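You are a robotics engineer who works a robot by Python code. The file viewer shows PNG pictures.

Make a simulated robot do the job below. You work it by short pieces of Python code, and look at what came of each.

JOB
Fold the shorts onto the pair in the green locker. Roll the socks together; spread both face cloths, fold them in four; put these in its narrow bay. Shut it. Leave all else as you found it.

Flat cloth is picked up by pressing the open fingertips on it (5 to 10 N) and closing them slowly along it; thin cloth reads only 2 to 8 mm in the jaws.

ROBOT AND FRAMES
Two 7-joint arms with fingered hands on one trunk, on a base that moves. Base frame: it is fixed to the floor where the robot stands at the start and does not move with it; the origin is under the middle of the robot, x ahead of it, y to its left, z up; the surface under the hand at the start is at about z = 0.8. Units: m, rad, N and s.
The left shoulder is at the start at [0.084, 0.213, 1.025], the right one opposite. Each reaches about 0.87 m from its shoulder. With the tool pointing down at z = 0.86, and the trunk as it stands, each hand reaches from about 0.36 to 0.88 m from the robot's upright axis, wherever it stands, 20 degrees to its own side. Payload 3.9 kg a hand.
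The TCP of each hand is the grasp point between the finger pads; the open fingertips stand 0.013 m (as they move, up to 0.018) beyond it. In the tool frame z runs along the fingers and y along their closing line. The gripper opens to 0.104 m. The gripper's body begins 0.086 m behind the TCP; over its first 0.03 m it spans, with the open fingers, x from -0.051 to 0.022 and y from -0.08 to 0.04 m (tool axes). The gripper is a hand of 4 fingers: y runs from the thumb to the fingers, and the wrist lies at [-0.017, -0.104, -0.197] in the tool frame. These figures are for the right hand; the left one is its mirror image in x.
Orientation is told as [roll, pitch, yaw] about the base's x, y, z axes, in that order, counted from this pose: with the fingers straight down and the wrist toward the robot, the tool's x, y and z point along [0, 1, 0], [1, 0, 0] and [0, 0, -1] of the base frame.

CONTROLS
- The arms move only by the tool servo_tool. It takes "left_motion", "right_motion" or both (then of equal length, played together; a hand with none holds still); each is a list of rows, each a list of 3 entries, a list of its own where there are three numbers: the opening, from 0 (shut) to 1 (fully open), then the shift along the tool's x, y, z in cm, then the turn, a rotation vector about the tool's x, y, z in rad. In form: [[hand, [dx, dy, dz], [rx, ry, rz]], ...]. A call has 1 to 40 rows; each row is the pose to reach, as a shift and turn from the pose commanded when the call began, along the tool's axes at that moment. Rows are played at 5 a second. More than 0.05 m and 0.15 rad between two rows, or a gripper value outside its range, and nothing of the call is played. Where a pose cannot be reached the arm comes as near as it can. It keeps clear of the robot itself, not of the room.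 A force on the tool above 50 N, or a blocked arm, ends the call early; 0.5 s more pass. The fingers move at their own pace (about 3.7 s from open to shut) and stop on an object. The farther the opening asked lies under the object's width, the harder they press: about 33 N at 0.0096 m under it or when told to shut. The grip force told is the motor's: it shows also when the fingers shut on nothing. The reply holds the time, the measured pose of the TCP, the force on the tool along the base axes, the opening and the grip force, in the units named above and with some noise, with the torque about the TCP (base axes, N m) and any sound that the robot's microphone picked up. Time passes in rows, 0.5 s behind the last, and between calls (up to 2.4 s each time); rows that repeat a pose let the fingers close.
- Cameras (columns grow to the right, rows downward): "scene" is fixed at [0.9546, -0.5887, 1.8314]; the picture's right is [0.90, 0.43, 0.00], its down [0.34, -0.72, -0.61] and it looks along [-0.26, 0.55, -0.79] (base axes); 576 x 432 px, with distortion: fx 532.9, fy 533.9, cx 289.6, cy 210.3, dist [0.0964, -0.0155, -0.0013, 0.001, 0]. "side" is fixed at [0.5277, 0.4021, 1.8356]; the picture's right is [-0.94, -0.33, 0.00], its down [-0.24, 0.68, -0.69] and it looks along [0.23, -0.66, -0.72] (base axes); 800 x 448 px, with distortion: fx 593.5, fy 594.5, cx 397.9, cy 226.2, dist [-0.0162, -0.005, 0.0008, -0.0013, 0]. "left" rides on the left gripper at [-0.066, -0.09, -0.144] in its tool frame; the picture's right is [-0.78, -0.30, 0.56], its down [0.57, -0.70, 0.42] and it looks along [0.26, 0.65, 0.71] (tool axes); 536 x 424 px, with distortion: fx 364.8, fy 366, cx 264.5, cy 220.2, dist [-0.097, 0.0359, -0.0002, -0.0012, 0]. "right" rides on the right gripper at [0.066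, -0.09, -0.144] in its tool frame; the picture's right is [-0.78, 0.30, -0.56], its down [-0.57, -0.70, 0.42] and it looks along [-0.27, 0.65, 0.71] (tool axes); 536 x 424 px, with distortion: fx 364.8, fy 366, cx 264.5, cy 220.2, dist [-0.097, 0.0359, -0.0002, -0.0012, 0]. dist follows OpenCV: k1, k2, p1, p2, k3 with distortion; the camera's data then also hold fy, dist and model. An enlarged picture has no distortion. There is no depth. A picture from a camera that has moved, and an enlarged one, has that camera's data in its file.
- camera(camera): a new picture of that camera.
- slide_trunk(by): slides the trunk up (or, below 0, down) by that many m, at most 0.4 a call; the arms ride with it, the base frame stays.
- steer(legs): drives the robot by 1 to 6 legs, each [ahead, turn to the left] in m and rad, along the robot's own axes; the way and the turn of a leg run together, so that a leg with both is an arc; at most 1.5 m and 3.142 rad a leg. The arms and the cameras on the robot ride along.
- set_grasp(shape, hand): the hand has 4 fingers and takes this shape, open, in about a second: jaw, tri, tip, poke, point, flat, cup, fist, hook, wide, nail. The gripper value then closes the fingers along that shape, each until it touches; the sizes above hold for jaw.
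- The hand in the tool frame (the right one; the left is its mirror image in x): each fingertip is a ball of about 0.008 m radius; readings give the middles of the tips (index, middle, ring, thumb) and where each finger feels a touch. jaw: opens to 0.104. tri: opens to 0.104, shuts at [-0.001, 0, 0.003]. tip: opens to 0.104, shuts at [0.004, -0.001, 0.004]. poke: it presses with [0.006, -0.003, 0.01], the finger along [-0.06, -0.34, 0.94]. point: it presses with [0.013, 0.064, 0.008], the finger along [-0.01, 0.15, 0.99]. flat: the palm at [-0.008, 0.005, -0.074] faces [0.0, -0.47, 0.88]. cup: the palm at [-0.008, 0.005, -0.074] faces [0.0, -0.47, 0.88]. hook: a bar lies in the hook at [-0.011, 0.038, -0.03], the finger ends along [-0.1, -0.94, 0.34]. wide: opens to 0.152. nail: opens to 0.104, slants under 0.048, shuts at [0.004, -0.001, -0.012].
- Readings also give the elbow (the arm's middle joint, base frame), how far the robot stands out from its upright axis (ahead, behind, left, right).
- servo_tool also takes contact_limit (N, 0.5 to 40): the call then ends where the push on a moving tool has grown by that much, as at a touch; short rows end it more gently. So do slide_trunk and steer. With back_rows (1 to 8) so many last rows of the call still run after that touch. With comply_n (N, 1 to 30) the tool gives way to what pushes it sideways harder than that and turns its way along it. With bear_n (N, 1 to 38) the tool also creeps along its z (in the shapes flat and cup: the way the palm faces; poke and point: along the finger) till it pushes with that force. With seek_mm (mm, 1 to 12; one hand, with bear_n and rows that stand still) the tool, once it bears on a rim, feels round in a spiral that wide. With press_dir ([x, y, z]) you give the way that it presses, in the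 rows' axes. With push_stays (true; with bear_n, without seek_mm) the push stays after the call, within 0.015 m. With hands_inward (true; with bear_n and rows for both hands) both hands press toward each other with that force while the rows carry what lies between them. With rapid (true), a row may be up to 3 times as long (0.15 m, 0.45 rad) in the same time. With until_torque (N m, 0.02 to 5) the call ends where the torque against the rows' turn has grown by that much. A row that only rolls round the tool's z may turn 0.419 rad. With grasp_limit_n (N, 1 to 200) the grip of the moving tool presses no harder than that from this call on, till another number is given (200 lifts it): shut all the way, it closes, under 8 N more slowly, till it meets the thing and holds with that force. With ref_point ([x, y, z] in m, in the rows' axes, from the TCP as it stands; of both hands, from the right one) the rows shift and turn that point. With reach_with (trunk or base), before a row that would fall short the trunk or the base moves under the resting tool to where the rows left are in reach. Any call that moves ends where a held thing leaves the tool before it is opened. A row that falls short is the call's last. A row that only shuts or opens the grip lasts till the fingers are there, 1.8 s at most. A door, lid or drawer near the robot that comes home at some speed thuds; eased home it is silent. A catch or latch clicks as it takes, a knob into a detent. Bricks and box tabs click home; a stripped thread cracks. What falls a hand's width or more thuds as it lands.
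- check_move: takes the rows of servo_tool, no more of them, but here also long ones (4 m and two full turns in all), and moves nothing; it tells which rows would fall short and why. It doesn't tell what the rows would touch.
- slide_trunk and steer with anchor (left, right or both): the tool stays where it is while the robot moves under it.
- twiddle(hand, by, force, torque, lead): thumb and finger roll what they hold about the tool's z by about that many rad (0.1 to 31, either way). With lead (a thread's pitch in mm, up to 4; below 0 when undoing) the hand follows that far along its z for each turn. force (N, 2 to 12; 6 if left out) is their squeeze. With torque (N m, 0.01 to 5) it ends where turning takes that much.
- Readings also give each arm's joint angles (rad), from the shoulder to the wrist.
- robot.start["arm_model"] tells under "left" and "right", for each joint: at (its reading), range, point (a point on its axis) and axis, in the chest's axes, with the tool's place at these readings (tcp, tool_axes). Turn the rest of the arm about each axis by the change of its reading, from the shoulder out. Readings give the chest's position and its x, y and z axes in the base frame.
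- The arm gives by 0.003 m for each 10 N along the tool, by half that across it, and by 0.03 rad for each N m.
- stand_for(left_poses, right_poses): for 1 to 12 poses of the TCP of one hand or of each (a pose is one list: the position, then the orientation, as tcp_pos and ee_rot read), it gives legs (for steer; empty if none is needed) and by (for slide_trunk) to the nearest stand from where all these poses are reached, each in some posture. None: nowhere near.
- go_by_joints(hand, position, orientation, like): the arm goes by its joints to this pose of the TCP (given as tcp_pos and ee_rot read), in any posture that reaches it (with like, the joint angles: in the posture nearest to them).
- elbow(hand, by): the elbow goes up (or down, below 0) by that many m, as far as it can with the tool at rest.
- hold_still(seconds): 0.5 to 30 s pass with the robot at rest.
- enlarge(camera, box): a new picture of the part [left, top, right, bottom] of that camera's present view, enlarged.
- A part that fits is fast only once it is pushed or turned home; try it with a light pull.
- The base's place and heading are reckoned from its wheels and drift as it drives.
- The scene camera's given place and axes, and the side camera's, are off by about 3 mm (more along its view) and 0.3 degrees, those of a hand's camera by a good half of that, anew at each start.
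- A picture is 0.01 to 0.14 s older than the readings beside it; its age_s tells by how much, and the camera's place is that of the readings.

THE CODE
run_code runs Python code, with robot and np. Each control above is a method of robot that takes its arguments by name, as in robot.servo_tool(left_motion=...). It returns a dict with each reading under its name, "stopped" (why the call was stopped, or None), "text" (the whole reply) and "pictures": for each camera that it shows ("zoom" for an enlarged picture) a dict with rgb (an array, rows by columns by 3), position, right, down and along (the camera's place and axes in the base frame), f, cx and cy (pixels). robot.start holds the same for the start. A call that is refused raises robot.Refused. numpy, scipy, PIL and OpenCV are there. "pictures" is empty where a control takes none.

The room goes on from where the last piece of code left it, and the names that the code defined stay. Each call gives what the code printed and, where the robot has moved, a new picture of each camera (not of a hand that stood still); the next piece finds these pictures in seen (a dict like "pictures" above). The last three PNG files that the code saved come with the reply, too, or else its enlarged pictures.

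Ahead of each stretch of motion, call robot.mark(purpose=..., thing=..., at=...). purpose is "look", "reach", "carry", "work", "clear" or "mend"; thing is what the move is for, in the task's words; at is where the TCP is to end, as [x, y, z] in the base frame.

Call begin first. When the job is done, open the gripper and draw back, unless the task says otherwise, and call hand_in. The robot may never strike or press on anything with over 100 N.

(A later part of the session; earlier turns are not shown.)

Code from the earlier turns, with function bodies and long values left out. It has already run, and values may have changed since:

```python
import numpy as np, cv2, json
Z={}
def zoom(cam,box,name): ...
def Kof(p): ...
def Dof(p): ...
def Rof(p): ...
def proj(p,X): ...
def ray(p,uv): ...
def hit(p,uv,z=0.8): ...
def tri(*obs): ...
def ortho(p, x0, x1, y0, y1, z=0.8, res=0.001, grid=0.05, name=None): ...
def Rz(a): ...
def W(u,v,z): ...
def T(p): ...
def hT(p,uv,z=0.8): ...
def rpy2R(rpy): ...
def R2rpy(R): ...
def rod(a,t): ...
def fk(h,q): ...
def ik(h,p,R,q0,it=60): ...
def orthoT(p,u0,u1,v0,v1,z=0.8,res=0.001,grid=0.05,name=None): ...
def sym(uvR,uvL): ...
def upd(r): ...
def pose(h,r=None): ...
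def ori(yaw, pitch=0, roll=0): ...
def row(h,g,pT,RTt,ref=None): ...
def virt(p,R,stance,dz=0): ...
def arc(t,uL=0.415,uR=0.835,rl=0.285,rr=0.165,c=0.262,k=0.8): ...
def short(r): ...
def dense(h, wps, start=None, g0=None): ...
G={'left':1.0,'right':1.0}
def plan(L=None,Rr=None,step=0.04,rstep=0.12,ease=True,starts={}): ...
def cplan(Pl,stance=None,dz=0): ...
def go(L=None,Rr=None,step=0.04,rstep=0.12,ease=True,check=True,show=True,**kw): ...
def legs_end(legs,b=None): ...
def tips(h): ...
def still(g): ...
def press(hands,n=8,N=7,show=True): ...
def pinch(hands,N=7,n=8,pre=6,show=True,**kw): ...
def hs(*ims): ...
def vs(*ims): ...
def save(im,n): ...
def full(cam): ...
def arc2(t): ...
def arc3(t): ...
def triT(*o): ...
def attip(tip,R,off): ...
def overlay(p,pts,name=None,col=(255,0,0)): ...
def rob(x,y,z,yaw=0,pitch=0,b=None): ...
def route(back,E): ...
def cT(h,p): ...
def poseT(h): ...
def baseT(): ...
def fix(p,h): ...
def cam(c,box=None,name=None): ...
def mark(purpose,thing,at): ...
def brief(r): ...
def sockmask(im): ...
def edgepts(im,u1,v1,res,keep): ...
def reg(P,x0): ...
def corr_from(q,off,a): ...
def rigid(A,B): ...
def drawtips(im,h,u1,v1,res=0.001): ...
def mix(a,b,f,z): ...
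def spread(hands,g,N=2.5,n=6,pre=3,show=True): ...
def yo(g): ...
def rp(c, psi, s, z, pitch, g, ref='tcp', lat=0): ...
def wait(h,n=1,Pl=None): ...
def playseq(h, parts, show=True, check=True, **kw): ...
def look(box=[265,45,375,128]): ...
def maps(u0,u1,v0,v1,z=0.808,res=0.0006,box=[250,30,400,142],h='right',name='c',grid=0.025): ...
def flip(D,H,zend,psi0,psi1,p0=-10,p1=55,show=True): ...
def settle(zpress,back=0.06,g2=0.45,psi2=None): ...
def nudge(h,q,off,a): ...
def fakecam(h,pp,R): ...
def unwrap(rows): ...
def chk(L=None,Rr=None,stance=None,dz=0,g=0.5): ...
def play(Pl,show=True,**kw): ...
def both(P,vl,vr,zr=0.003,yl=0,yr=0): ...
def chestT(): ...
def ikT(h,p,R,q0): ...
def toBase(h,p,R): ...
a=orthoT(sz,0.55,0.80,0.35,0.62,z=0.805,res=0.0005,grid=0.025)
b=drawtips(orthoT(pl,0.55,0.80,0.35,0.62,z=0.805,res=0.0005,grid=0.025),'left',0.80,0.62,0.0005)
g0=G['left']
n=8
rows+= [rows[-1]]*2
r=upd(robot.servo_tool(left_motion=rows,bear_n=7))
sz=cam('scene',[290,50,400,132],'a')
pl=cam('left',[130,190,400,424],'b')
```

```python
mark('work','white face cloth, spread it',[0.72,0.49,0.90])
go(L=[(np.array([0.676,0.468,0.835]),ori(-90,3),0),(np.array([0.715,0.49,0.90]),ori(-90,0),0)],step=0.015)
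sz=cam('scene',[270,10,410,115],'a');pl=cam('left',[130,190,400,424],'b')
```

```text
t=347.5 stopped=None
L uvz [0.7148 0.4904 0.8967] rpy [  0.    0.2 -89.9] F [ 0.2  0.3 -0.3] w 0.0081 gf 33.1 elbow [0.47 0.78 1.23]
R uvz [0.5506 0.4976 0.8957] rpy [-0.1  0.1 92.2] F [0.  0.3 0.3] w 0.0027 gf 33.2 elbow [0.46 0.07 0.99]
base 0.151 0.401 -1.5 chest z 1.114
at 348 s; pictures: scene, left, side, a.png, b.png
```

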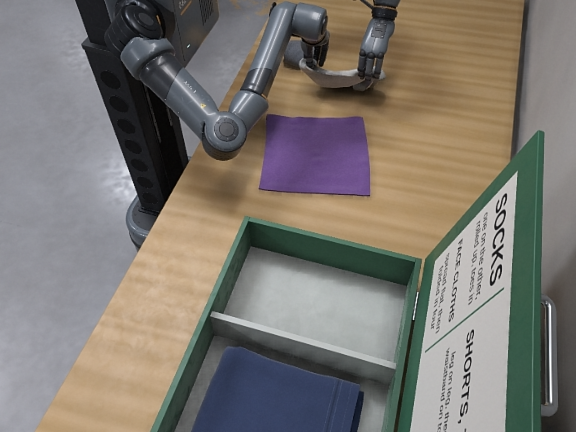

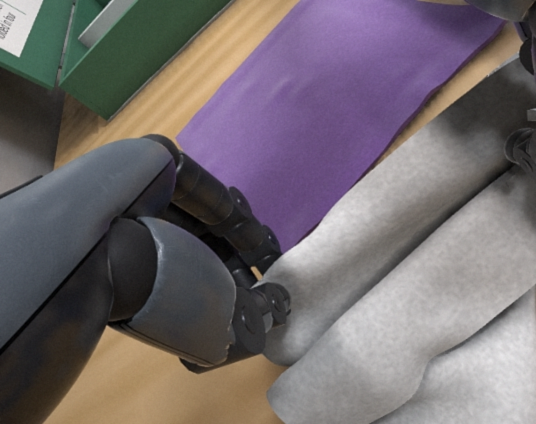

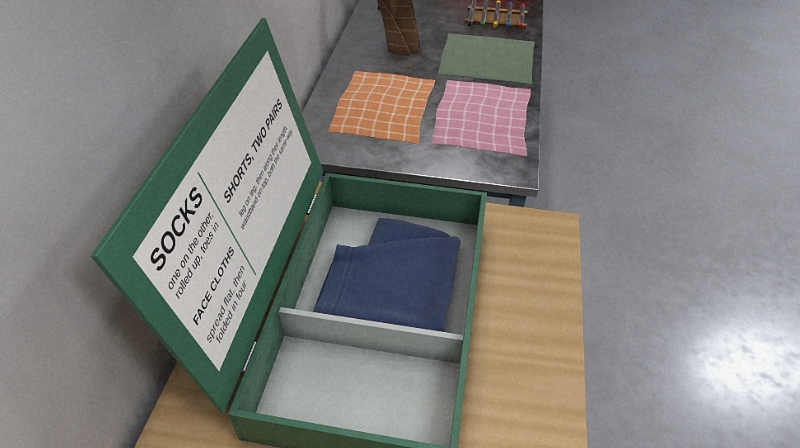

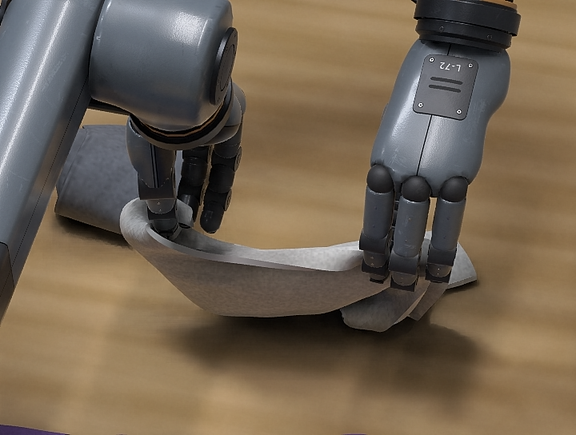

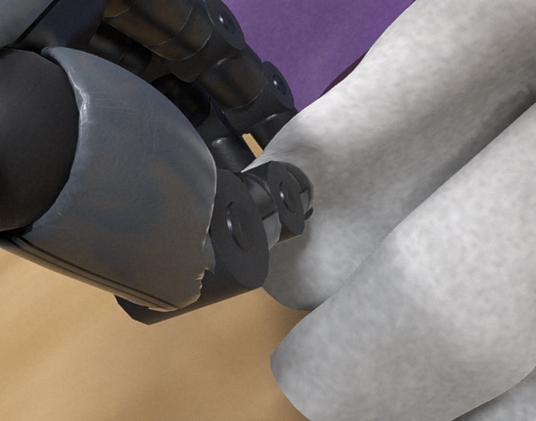

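```python
for dz in (0,0.1):
  for yr,yl in ((92,-90),(92,-70)):
    Ls=[(np.array(p),ori(yl)) for p in [(0.82,0.6,1.12),(0.825,0.74,1.09),(0.825,0.6,0.95),(0.825,0.48,0.83)]]
    Rs=[(np.array(p),ori(yr)) for p in [(0.62,0.6,1.12),(0.62,0.74,1.09),(0.62,0.6,0.95),(0.62,0.48,0.83)]]
    print(dz,yr,yl,short(chk(Ls,Rs,stance=baseT(),dz=dz,g=0)))
```

```text
0 92 -90 L:row 2 (row 2: joint 6 at its end (1 is at the shoulder); short by 0.036 m and 0.0 rad; another posture of the ; R:row 2, 3 (row 2: the arm would meet the other arm; short by 0.026 m and 0.0 rad; another posture of the arm re
0 92 -70 
0.1 92 -90 
0.1 92 -70
at 348 s; pictures: scene, side
```

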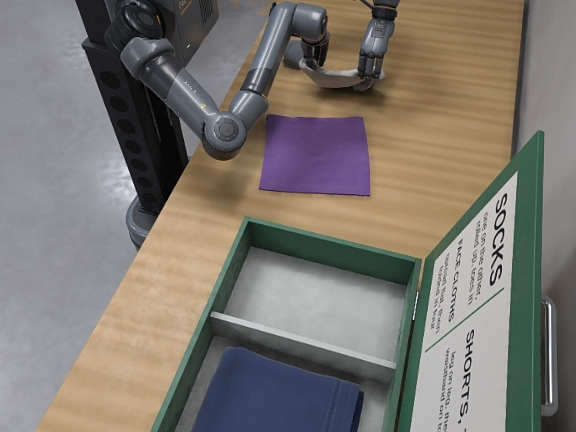

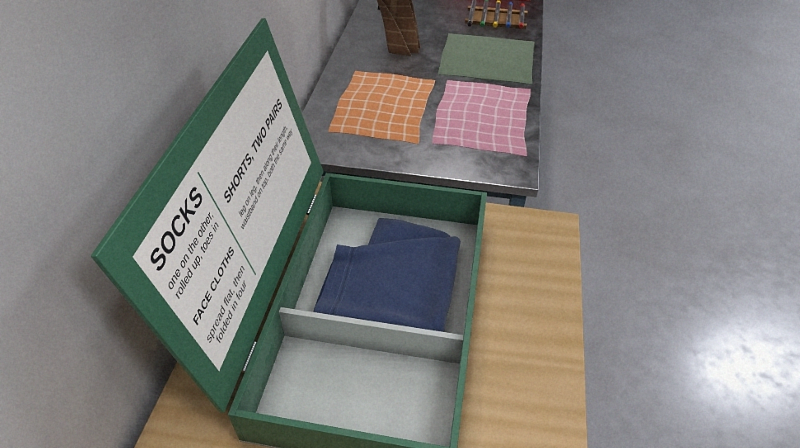

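```python
mark('work','white face cloth, spread it',[0.72,0.6,1.11])
go(L=[(np.array([0.765,0.51,0.96]),ori(-85),0),(np.array([0.815,0.60,1.11]),ori(-72),0)],Rr=[(np.array([0.585,0.51,0.96]),ori(92),0),(np.array([0.62,0.60,1.11]),ori(92),0)],step=0.022)
sz=cam('scene',[260,0,440,135],'a')
```

```text
t=351.5 stopped=None
L uvz [0.8141 0.5996 1.1098] rpy [ -0.3  -0.1 -72.6] F [-5.2 -0.1 -0.5] w 0.0066 gf 32.2 elbow [0.46 0.77 1.27]
R uvz [0.6219 0.6003 1.1104] rpy [-0.4  0.2 92.1] F [5.9 0.9 0.4] w 0.0027 gf 32.6 elbow [0.52 0.21 1.13]
base 0.151 0.401 -1.5 chest z 1.113
at 351 s; pictures: scene, right, left, side, a.png
```

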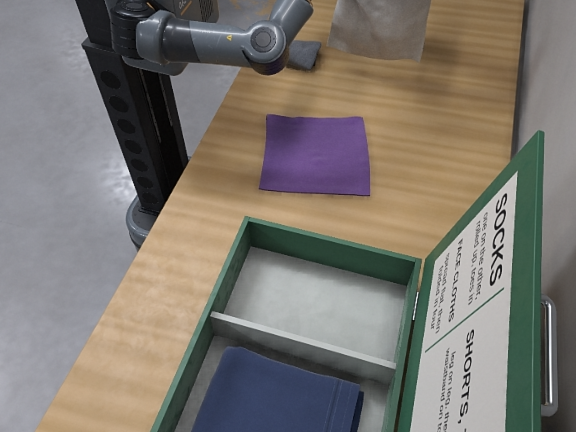

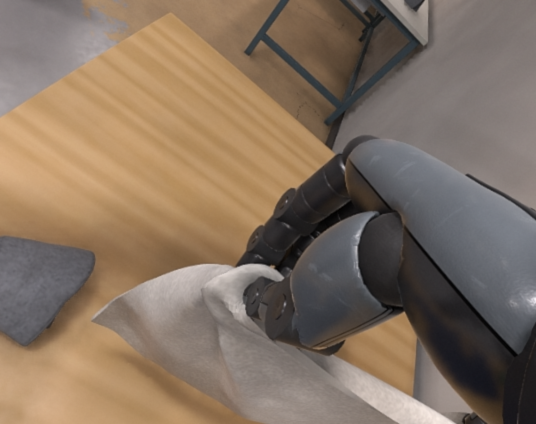

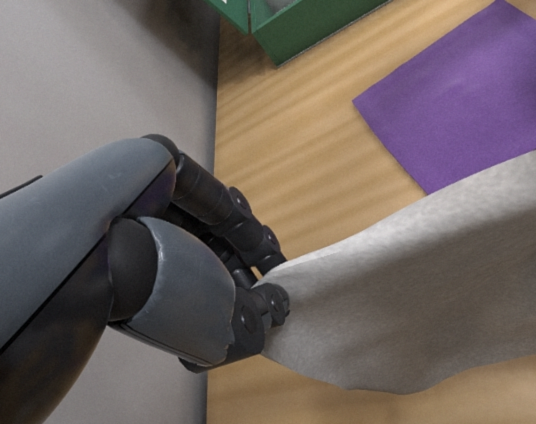

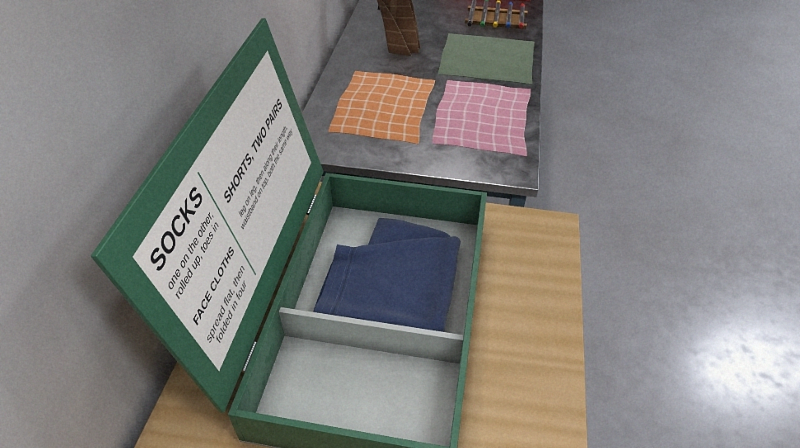

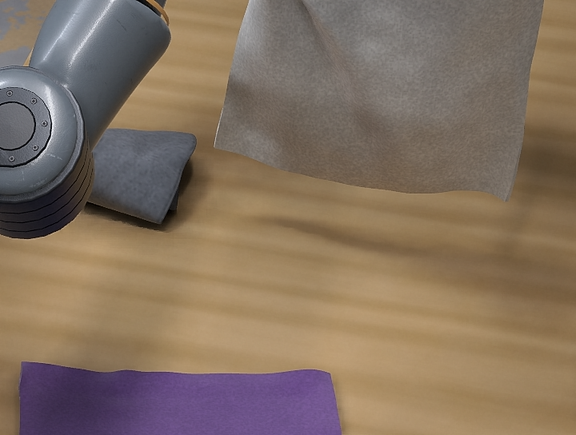

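```python
def hV(p,uv,v):
    a=hT(p,uv,0.8);c=T(p['position']);t=(v-c[1])/(a[1]-c[1]);return c+t*(a-c)
sz=Z['a']
for uv in [(215,147),(360,186),(509,201)]: print(np.round(hV(sz,uv,0.60),3))
print(triT((sz,(215,147)),(cam('right'),(92,320))))
for uv in [(197,137),(165,225)]: print(np.round(hT(sz,uv,0.82),3))
```

```text
[0.574 0.6   0.871]
[0.712 0.6   0.857]
[0.845 0.6   0.87 ]
(array([0.5726, 0.6164, 0.8596]), array([0.0019, 0.0019]))
[0.539 0.681 0.82 ]
[0.544 0.541 0.82 ]
at 353 s; pictures: none, as the robot has not moved
```

```python
import time;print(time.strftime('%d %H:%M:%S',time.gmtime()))
mark('work','white face cloth, spread it',[0.73,0.485,0.828])
P=[(0.68,1.10,-72),(0.745,1.072,-70),(0.735,1.05,-70),(0.69,0.995,-72),(0.62,0.92,-78),(0.55,0.862,-85),(0.485,0.829,-88)]
Lw=[(np.array([0.818,v,z]),ori(y),0) for v,z,y in P];Rw=[(np.array([0.635,v,z]),ori(92),0) for v,z,y in P]
go(L=Lw,Rr=Rw,step=0.022)
sz=cam('scene',[270,0,450,135],'a')
```

```text
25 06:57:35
Traceback (most recent call last):
  File "code120", line 5, in <module>
    go(L=Lw,Rr=Rw,step=0.022)
    ~~^^^^^^^^^^^^^^^^^^^^^^^
  File "code10", line 58, in go
    if c: raise RuntimeError('not played: '+c)
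          ^^^^^^^^^^^^^^^^^^^^^^^^^^^^^^^^^^^^
RuntimeError: not played: R:row 7, 8 (row 7: the arm would meet the robot's body; short by 0.009 m and 0.0 rad; another posture of the arm
at 353 s; pictures: scene, side
```

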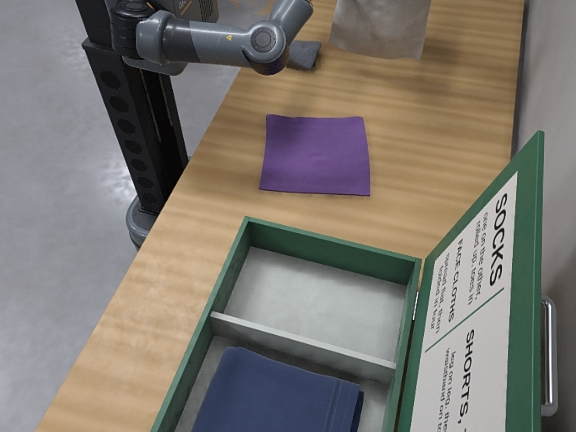

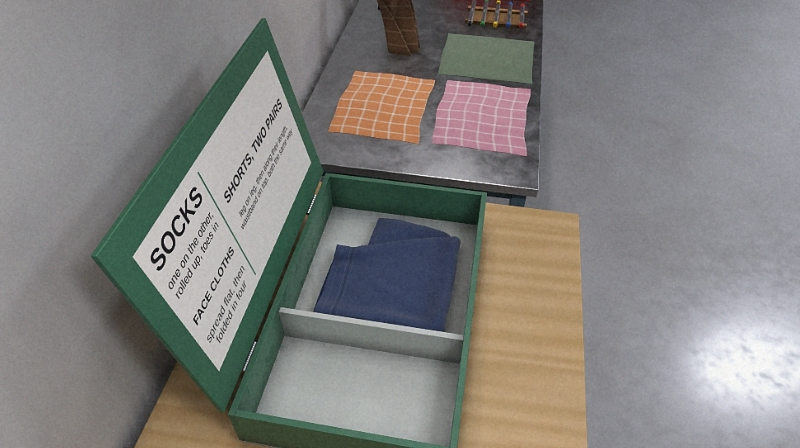

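```python
P=[(0.68,1.10,-72,-6),(0.735,1.072,-70,-10),(0.727,1.05,-70,-10),(0.685,0.995,-72,-9),(0.617,0.92,-78,-6),(0.55,0.862,-85,-3),(0.485,0.829,-88,0)]
Lw=[(np.array([0.818,v,z]),ori(y),0) for v,z,y,p in P];Rw=[(np.array([0.635,v,z]),ori(92,p),0) for v,z,y,p in P]
go(L=Lw,Rr=Rw,step=0.022)
sz=cam('scene',[270,0,450,135],'a')
```

```text
t=357.9 stopped=None
L uvz [0.82   0.4852 0.8284] rpy [  0.    0.2 -87.6] F [-3.2  0.2  0.1] w 0.0066 gf 33.0 elbow [0.53 0.71 1.14]
R uvz [0.631  0.4855 0.8284] rpy [ 0.2 -0.5 91.8] F [4.  1.  1.1] w 0.0027 gf 33.0 elbow [0.48 0.07 1.01]
base 0.151 0.401 -1.5 chest z 1.113
at 358 s; pictures: scene, right, left, side, a.png
```

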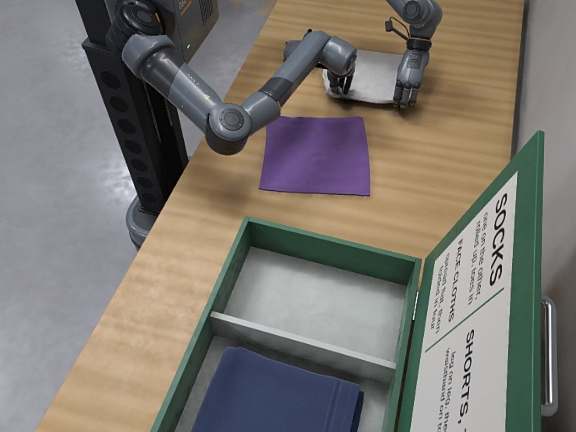

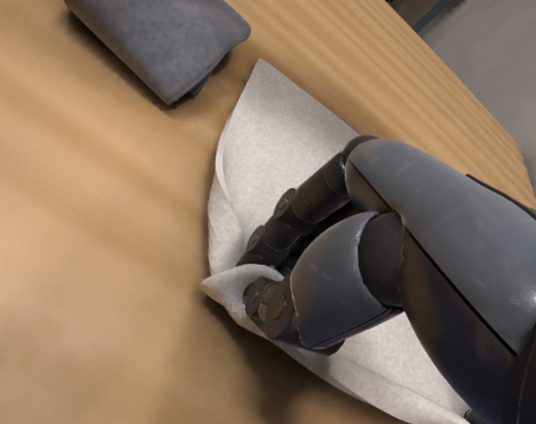

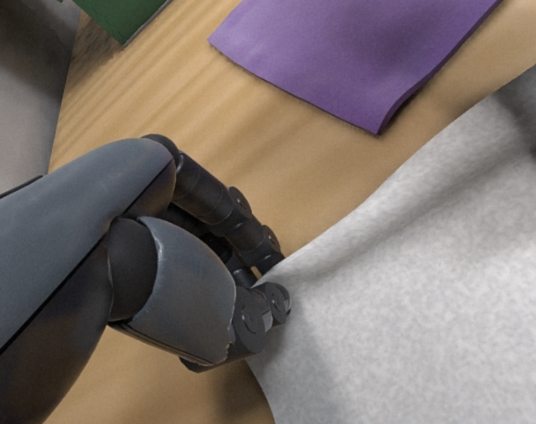

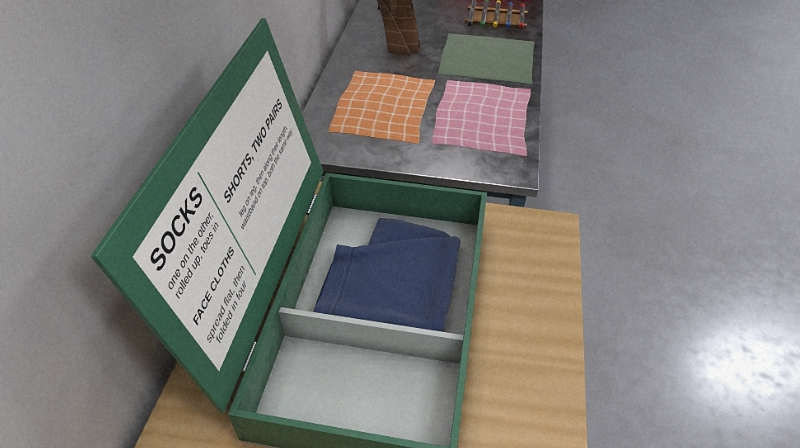

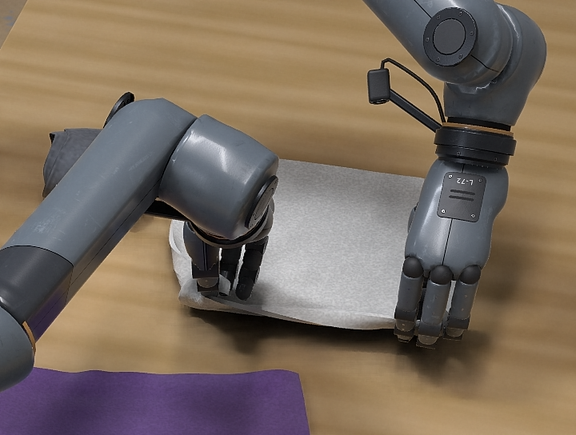

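```python
mark('clear','white face cloth',[0.72,0.475,0.83])
playseq_dummy=None
n=5
Lw=[(np.array([0.820,0.485-0.012*(i+1)/n,0.828]),ori(-88),0.4*(i+1)/n) for i in range(n)]
Rw=[(np.array([0.633-0.004*(i+1)/n,0.485-0.004*(i+1)/n,0.828]),ori(92),0.4*(i+1)/n) for i in range(n)]
play({'left':Lw+Lw[-1:],'right':Rw+Rw[-1:]})
sz=cam('scene',[305,45,425,135],'a');pr=cam('right',[130,170,400,424],'b')
```

```text
t=359.5 stopped=None
L uvz [0.8213 0.4735 0.8284] rpy [  0.1  -0.3 -88.1] F [0.6 0.8 0.2] w 0.0411 gf 0.1 elbow [0.53 0.71 1.14]
R uvz [0.6296 0.4813 0.8277] rpy [ 0.1  0.1 92.3] F [0.4 0.4 0.3] w 0.0402 gf 0.2 elbow [0.48 0.07 1.01]
base 0.151 0.401 -1.5 chest z 1.113
at 359 s; pictures: scene, right, left, side, a.png, b.png
```

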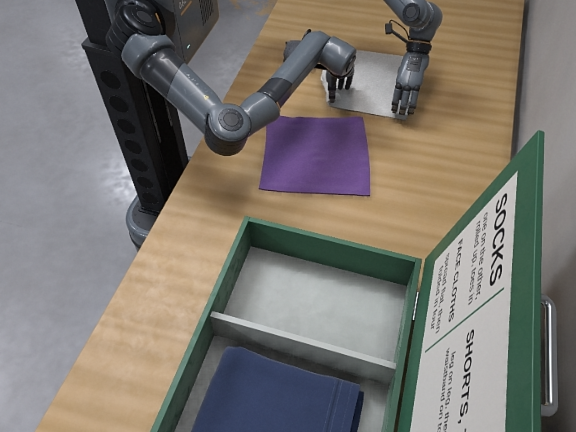

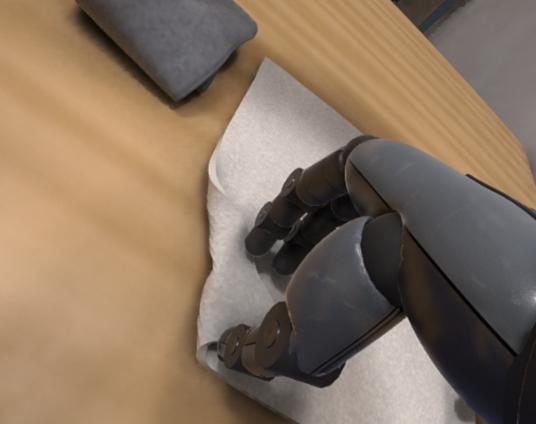

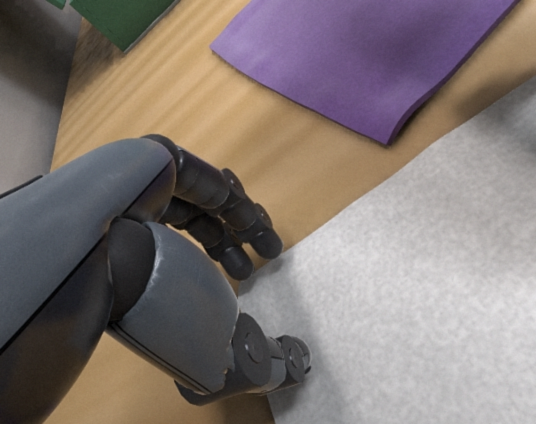

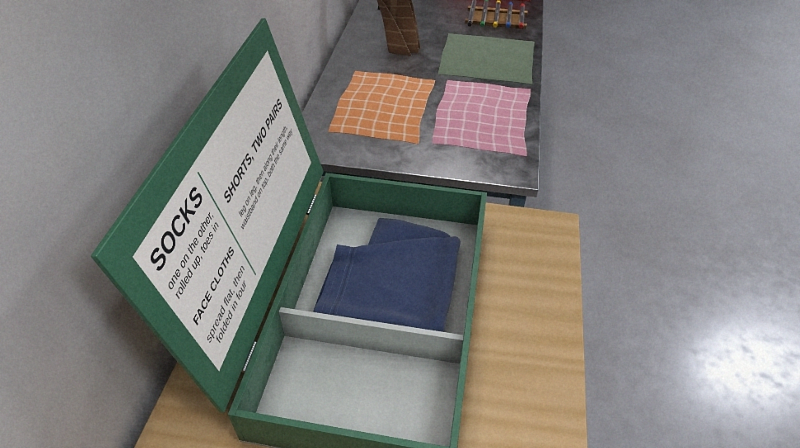

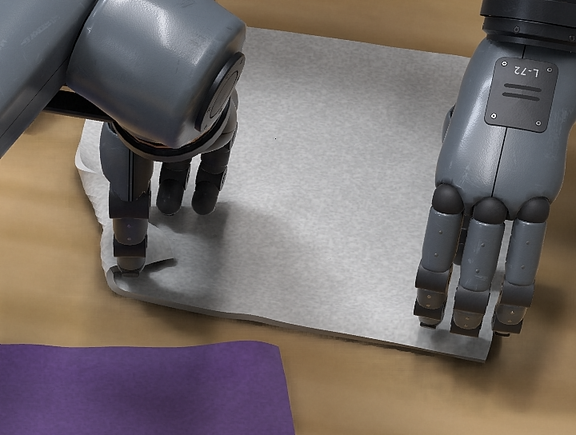

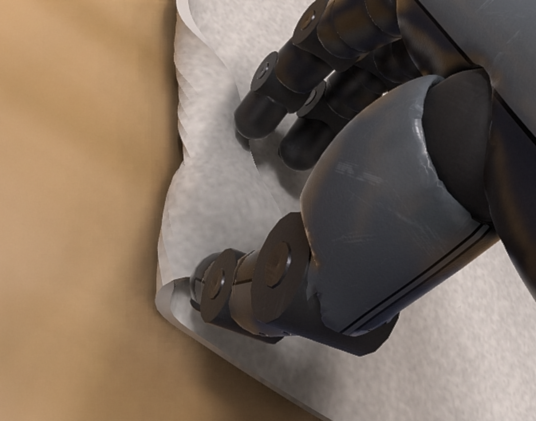

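```python
maps(0.55,0.75,0.40,0.70,z=0.808,res=0.0005,box=[305,45,385,115],h='right',name='c')
sz=cam('scene',[312,70,362,112],'a')
```

```text
at 359 s; pictures: c.png, a.png
```

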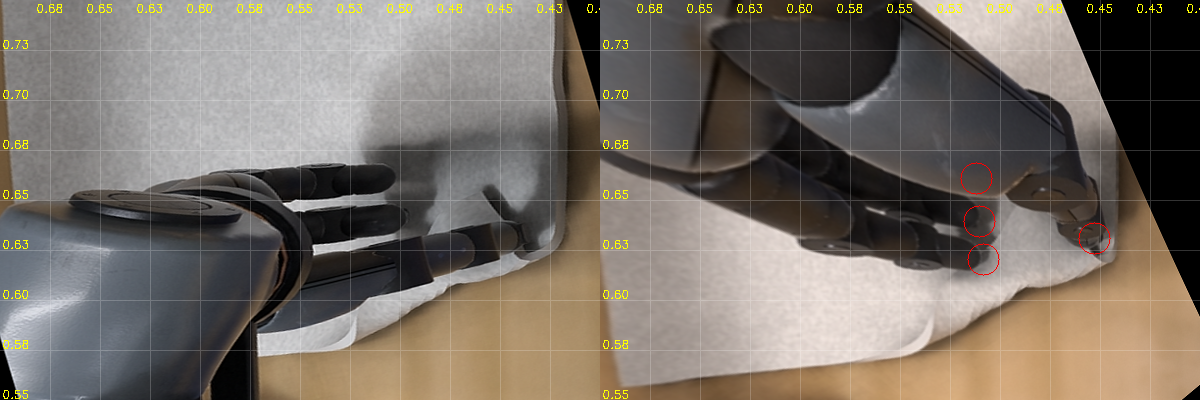

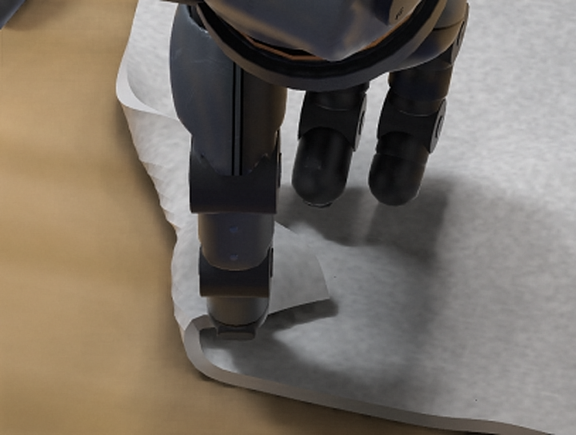

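```python
mark('work','white face cloth, smooth its corner',[0.64,0.48,0.835])
def fpose(f,yaw,pitch,g,h='right'):
    R=ori(yaw,pitch);return (np.array(f,float)-R@np.array([0,yo(g),0.004]),R,g)
p,R=poseT('right');f=p+R@np.array([0,yo(0.4),0.004]);print(f)
go(Rr=[fpose([0.645,0.512,0.826],80,20,0.5)],step=0.012,rstep=0.08)
print(np.round(tips('right'),3))
sz=cam('scene',[305,62,375,118],'a');pr=cam('right',[130,170,400,424],'b')
```

```text
[0.6284 0.5101 0.8236]
t=361.3 stopped=None
L uvz [0.8211 0.4736 0.8284] rpy [  0.1  -0.3 -88.1] F [0.9 0.8 0.2] w 0.0414 gf 0.1 elbow [0.53 0.71 1.14]
R uvz [0.6393 0.4815 0.8422] rpy [-0.1 19.9 80. ] F [0.5 0.1 0.5] w 0.0507 gf 0.1 elbow [0.51 0.13 1.05]
base 0.151 0.401 -1.5 chest z 1.113
[[0.635 0.513 0.827]
 [0.655 0.509 0.827]
 [0.676 0.507 0.831]
 [0.634 0.449 0.851]]
at 361 s; pictures: scene, right, side, a.png, b.png
```

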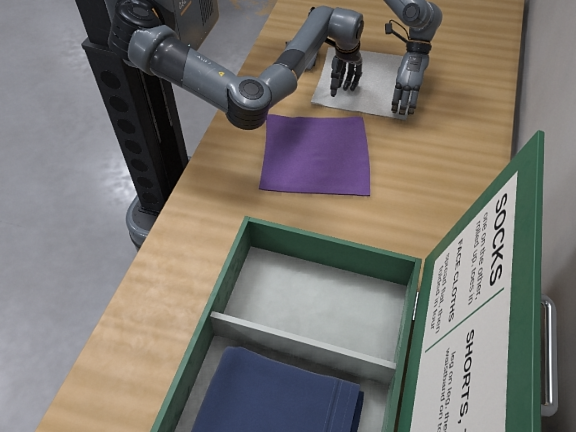

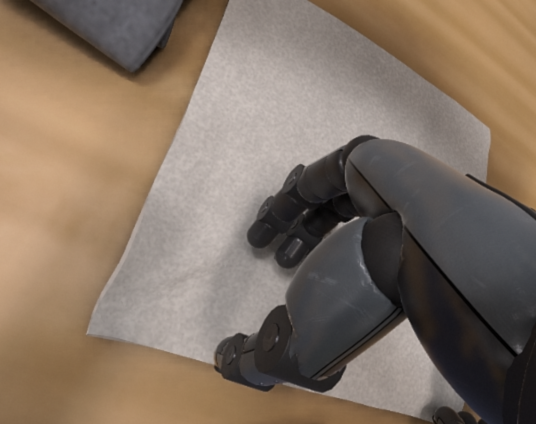

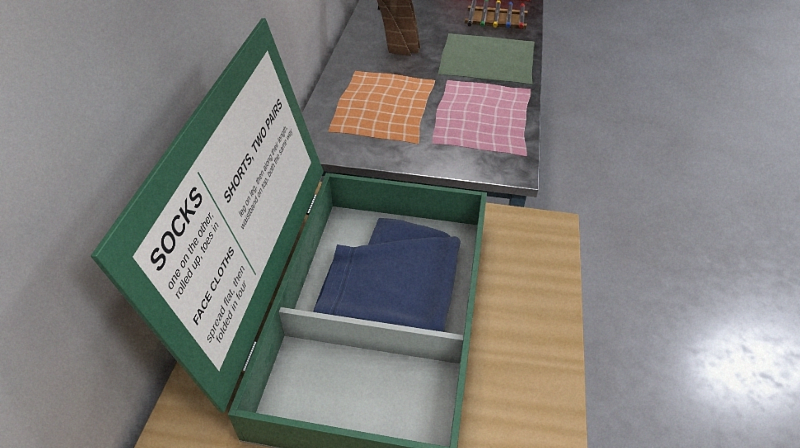

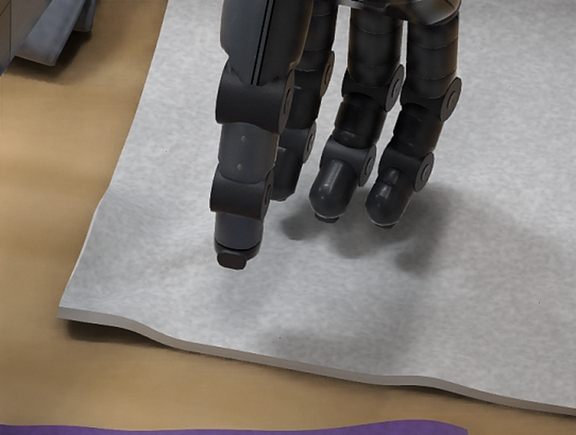

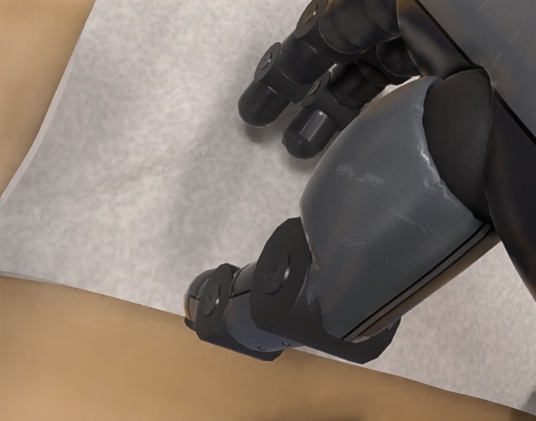

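```python
sz=cam('scene',[245,30,445,200]);pr=cam('right');pl=cam('left')
a=orthoT(sz,0.40,0.92,0.02,0.76,z=0.804,res=0.001,grid=0.05)
b=drawtips(orthoT(pr,0.50,0.92,0.36,0.76,z=0.804,res=0.0008,grid=0.05),'right',0.92,0.76,0.0008)
c=drawtips(orthoT(pl,0.50,0.92,0.36,0.76,z=0.804,res=0.0008,grid=0.05),'left',0.92,0.76,0.0008)
save(a,'a');save(hs(b,c),'b')
```

```text
at 361 s; pictures: a.png, b.png
```

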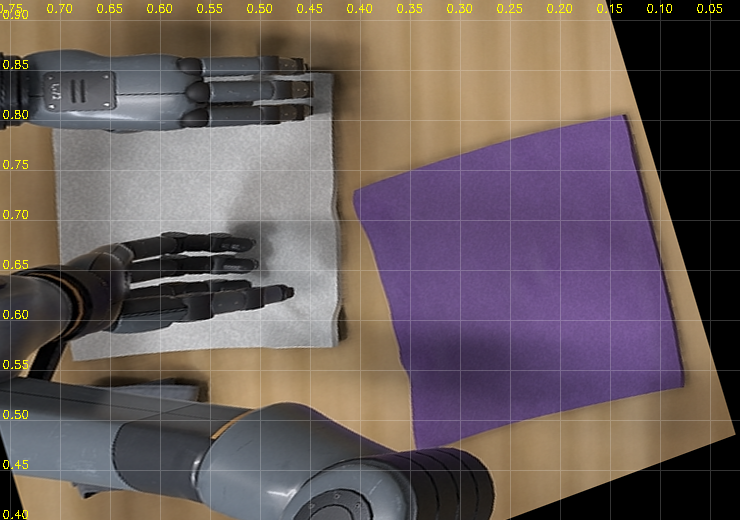

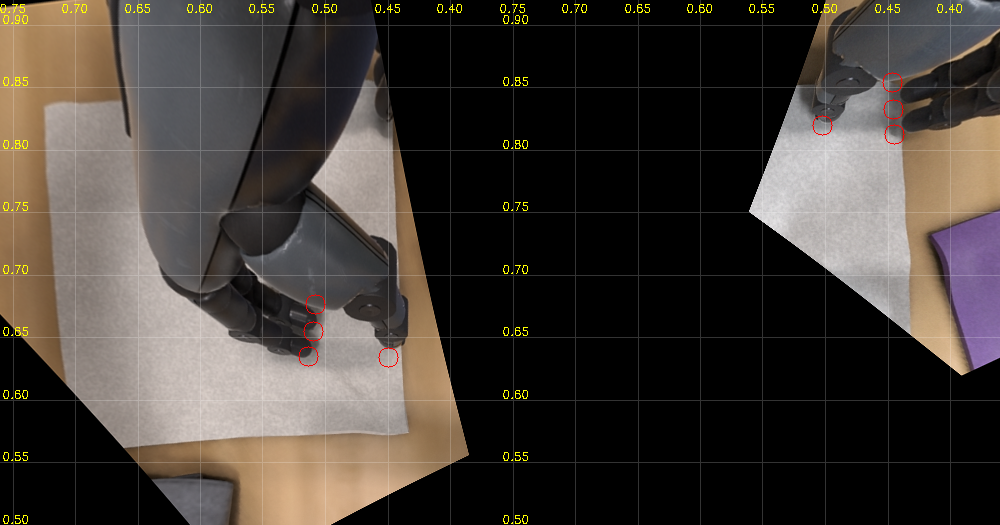

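```python
mark('reach','white face cloth, middle line',[0.70,0.576,0.822])
go(L=[(np.array([0.812,0.505,0.855]),ori(-87),0.5),(np.array([0.793,0.574,0.848]),ori(-87),0.5),(np.array([0.790,0.580,0.821]),ori(-87),0.5)],
   Rr=[(np.array([0.63,0.515,0.862]),ori(86,10),0.5),(np.array([0.617,0.566,0.85]),ori(93),0.5),(np.array([0.615,0.571,0.824]),ori(93),0.5)],step=0.022,rstep=0.08)
pr=cam('right');pl=cam('left')
b=drawtips(orthoT(pr,0.50,0.92,0.36,0.76,z=0.804,res=0.0008,grid=0.05),'right',0.92,0.76,0.0008)
c=drawtips(orthoT(pl,0.50,0.92,0.36,0.76,z=0.804,res=0.0008,grid=0.05),'left',0.92,0.76,0.0008)
save(hs(b,c),'b')
```

```text
t=363.8 stopped=None
L uvz [0.7902 0.5805 0.8212] rpy [  0.    0.2 -87.1] F [0.6 0.7 0.1] w 0.0507 gf 0.0 elbow [0.49 0.78 1.15]
R uvz [0.6151 0.5713 0.8228] rpy [ 0.   0.5 92.8] F [-0.   0.5  0.4] w 0.0507 gf 0.0 elbow [0.5  0.15 1.01]
base 0.151 0.401 -1.5 chest z 1.113
at 364 s; pictures: scene, right, left, side, b.png
```

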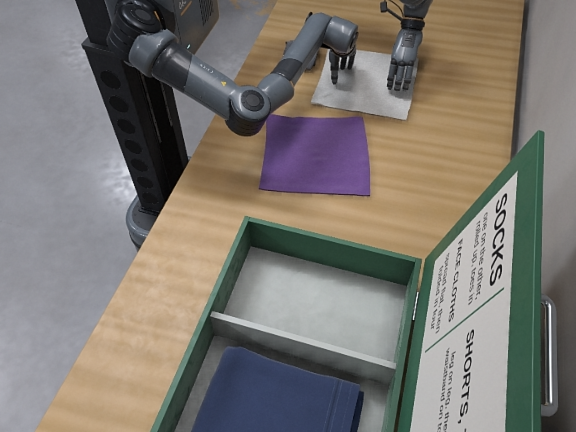

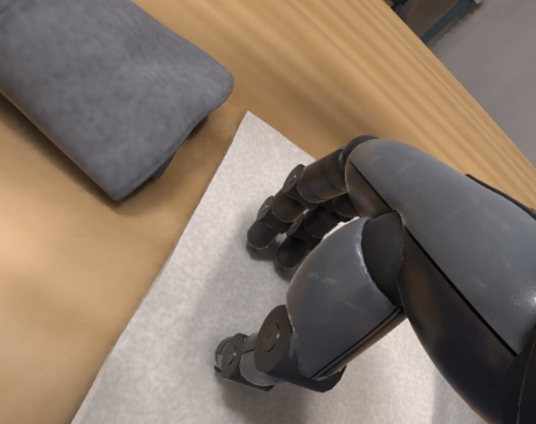

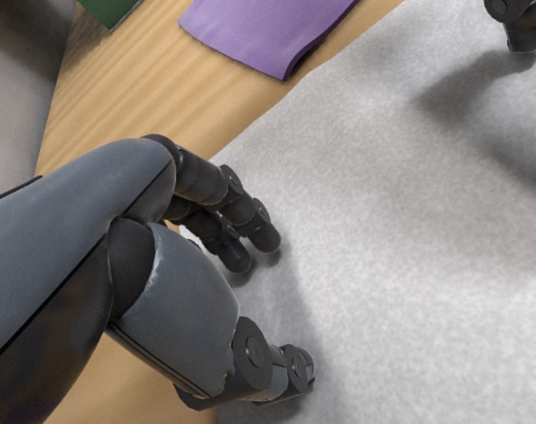

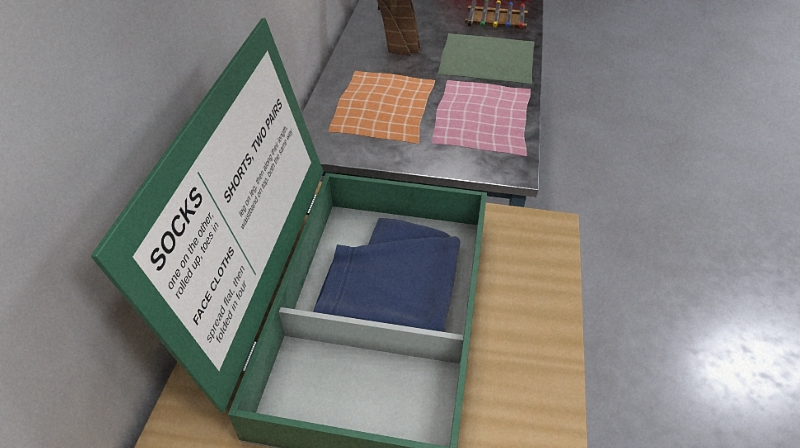

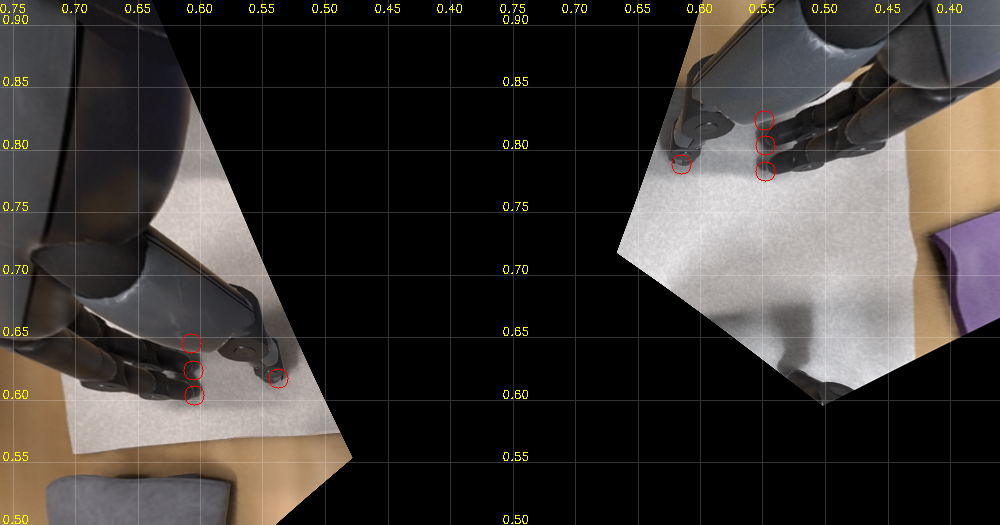

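```python
pinch(['left','right'],N=6,n=8,pre=5)
mark('work','white face cloth, fold in half',[0.70,0.645,0.94])
def two(P,uL=0.790,uR=0.615,dv=0.009,yl=-87,yr=93):
    return dict(L=[(np.array([uL,v+dv,z-0.002]),ori(yl,p),g) for v,z,p,g in P],Rr=[(np.array([uR,v,z+0.001]),ori(yr,-p),g) for v,z,p,g in P])
go(**two([(0.573,0.845,0,0),(0.595,0.90,0,0),(0.64,0.945,0,0)]),step=0.02)
sz=cam('scene',[280,0,450,128],'a')
```

```text
t=366.1 stopped=stopped in row 7 (left hand): the held thing left the tool; the commanded pose is now the measured one
L uvz [0.7905 0.5806 0.8145] rpy [  0.3  -0.1 -87. ] F [0.3 2.1 3.7] w 0.0432 gf 0.0 elbow [0.49 0.78 1.15]
R uvz [0.6142 0.5727 0.8179] rpy [-0.3  0.  92.8] F [0.1 0.9 3.8] w 0.0225 gf 5.5 elbow [0.49 0.15 1.  ]
base 0.151 0.401 -1.5 chest z 1.113
stopped in row 7 (left hand): the held thing left the tool; the commanded pose is now the measured one
t=368.6 stopped=None
L uvz [0.7911 0.6483 0.9402] rpy [ -0.3   0.  -87.1] F [ 0.7  0.7 -0.2] w 0.0396 gf 0.0 elbow [0.46 0.8  1.2 ]
R uvz [0.6165 0.6401 0.9441] rpy [ 0.2  0.3 92.7] F [0.2 0.6 0.1] w 0.0063 gf 33.1 elbow [0.52 0.21 1.07]
base 0.151 0.401 -1.5 chest z 1.112
at 369 s; pictures: scene, right, left, side, a.png
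```

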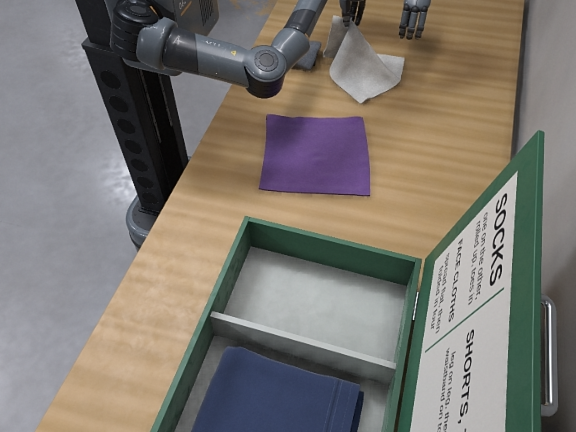

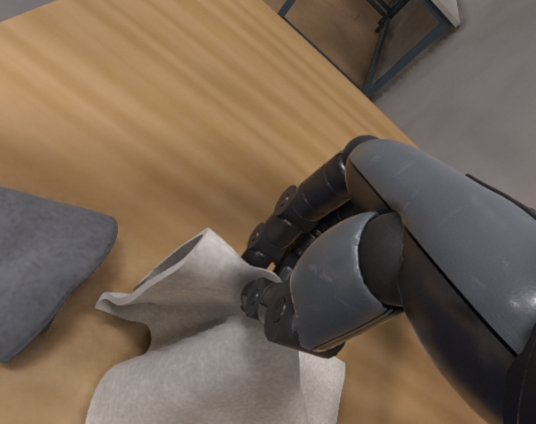

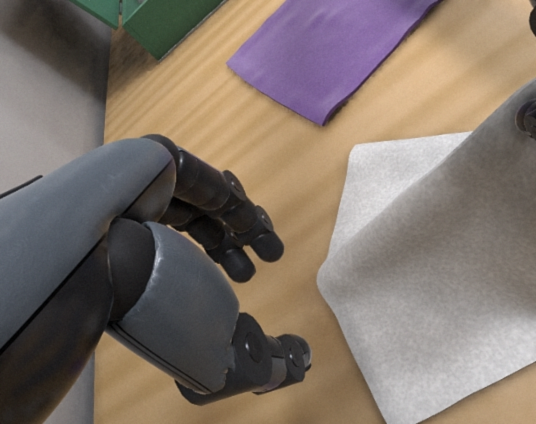

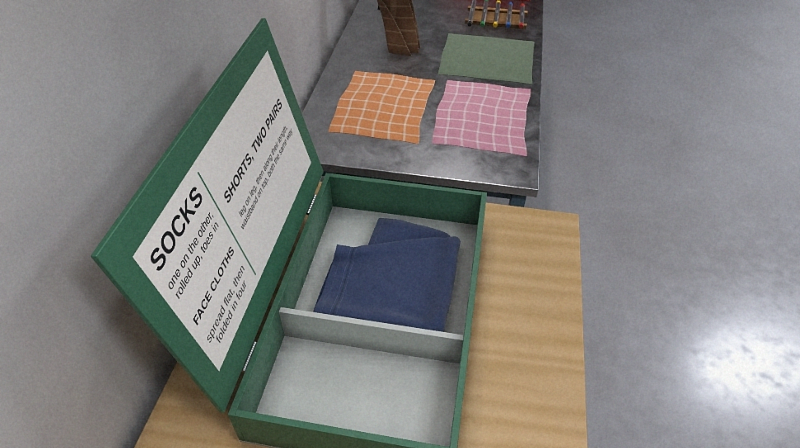

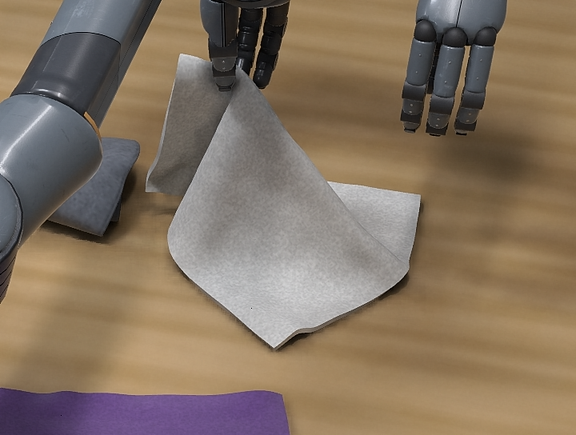

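```python
sz=cam('scene',[300,5,430,110],'a');pl=cam('left');pr=cam('right')
a=orthoT(sz,0.52,0.88,0.40,0.78,z=0.804,res=0.0007,grid=0.05)
c=drawtips(orthoT(pl,0.52,0.88,0.40,0.78,z=0.804,res=0.0007,grid=0.05),'left',0.88,0.78,0.0007)
save(hs(a,c),'b')
pl2=cam('left',[280,80,536,424],'c')
```

```text
at 371 s; pictures: a.png, b.png, c.png
```

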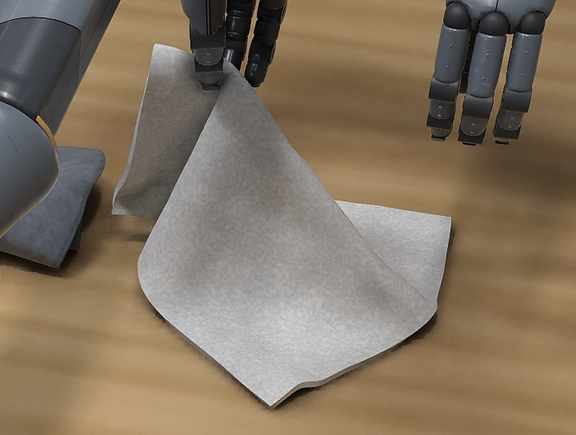

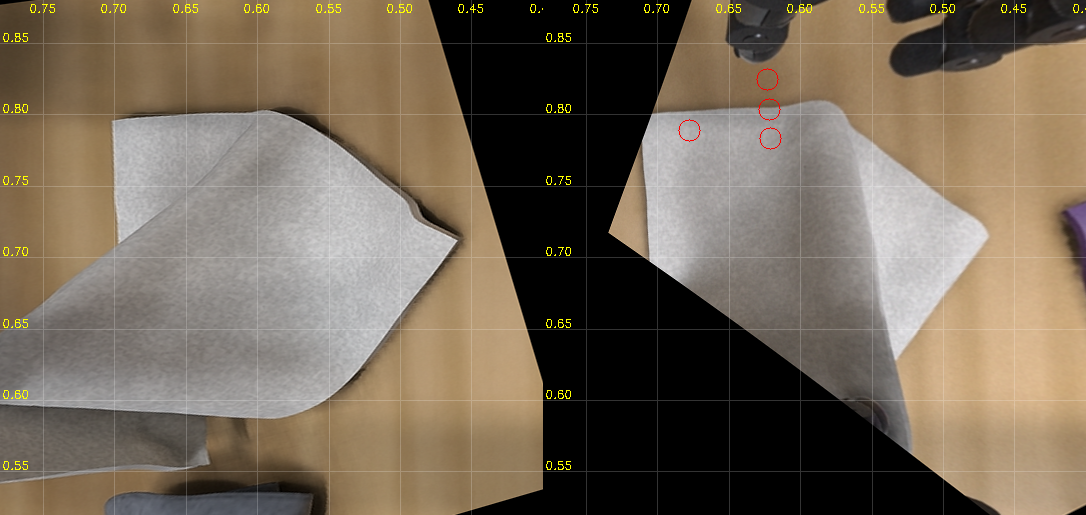

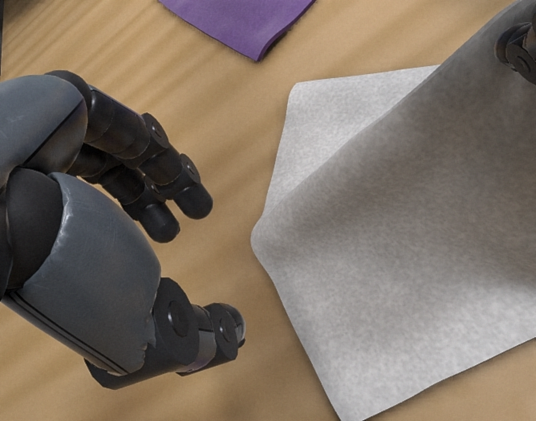

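```python
mark('mend','white face cloth, middle line',[0.765,0.59,0.85])
G['left']=0.39
go(L=[(np.array([0.785,0.615,0.905]),ori(-92),0.5),(np.array([0.768,0.59,0.86]),ori(-97),0.5)],Rr=[(np.array([0.616,0.63,0.93]),ori(92),0),(np.array([0.615,0.615,0.91]),ori(90),0)],step=0.02)
sz=cam('scene',[300,15,430,115],'a');pl=cam('left')
a=orthoT(sz,0.52,0.88,0.40,0.78,z=0.804,res=0.0007,grid=0.05)
c=drawtips(orthoT(pl,0.52,0.88,0.40,0.78,z=0.804,res=0.0007,grid=0.05),'left',0.88,0.78,0.0007)
save(hs(a,c),'b')
```

```text
t=373.1 stopped=None
L uvz [0.7681 0.5896 0.8593] rpy [ -0.1   0.1 -96.8] F [0.7 0.5 0.4] w 0.0513 gf 0.0 elbow [0.48 0.79 1.17]
R uvz [0.6149 0.6141 0.9098] rpy [ 0.  -0.2 90.4] F [0.1 0.5 0.3] w 0.0063 gf 33.2 elbow [0.51 0.18 1.05]
base 0.151 0.401 -1.5 chest z 1.112
at 373 s; pictures: scene, right, left, side, a.png, b.png
```

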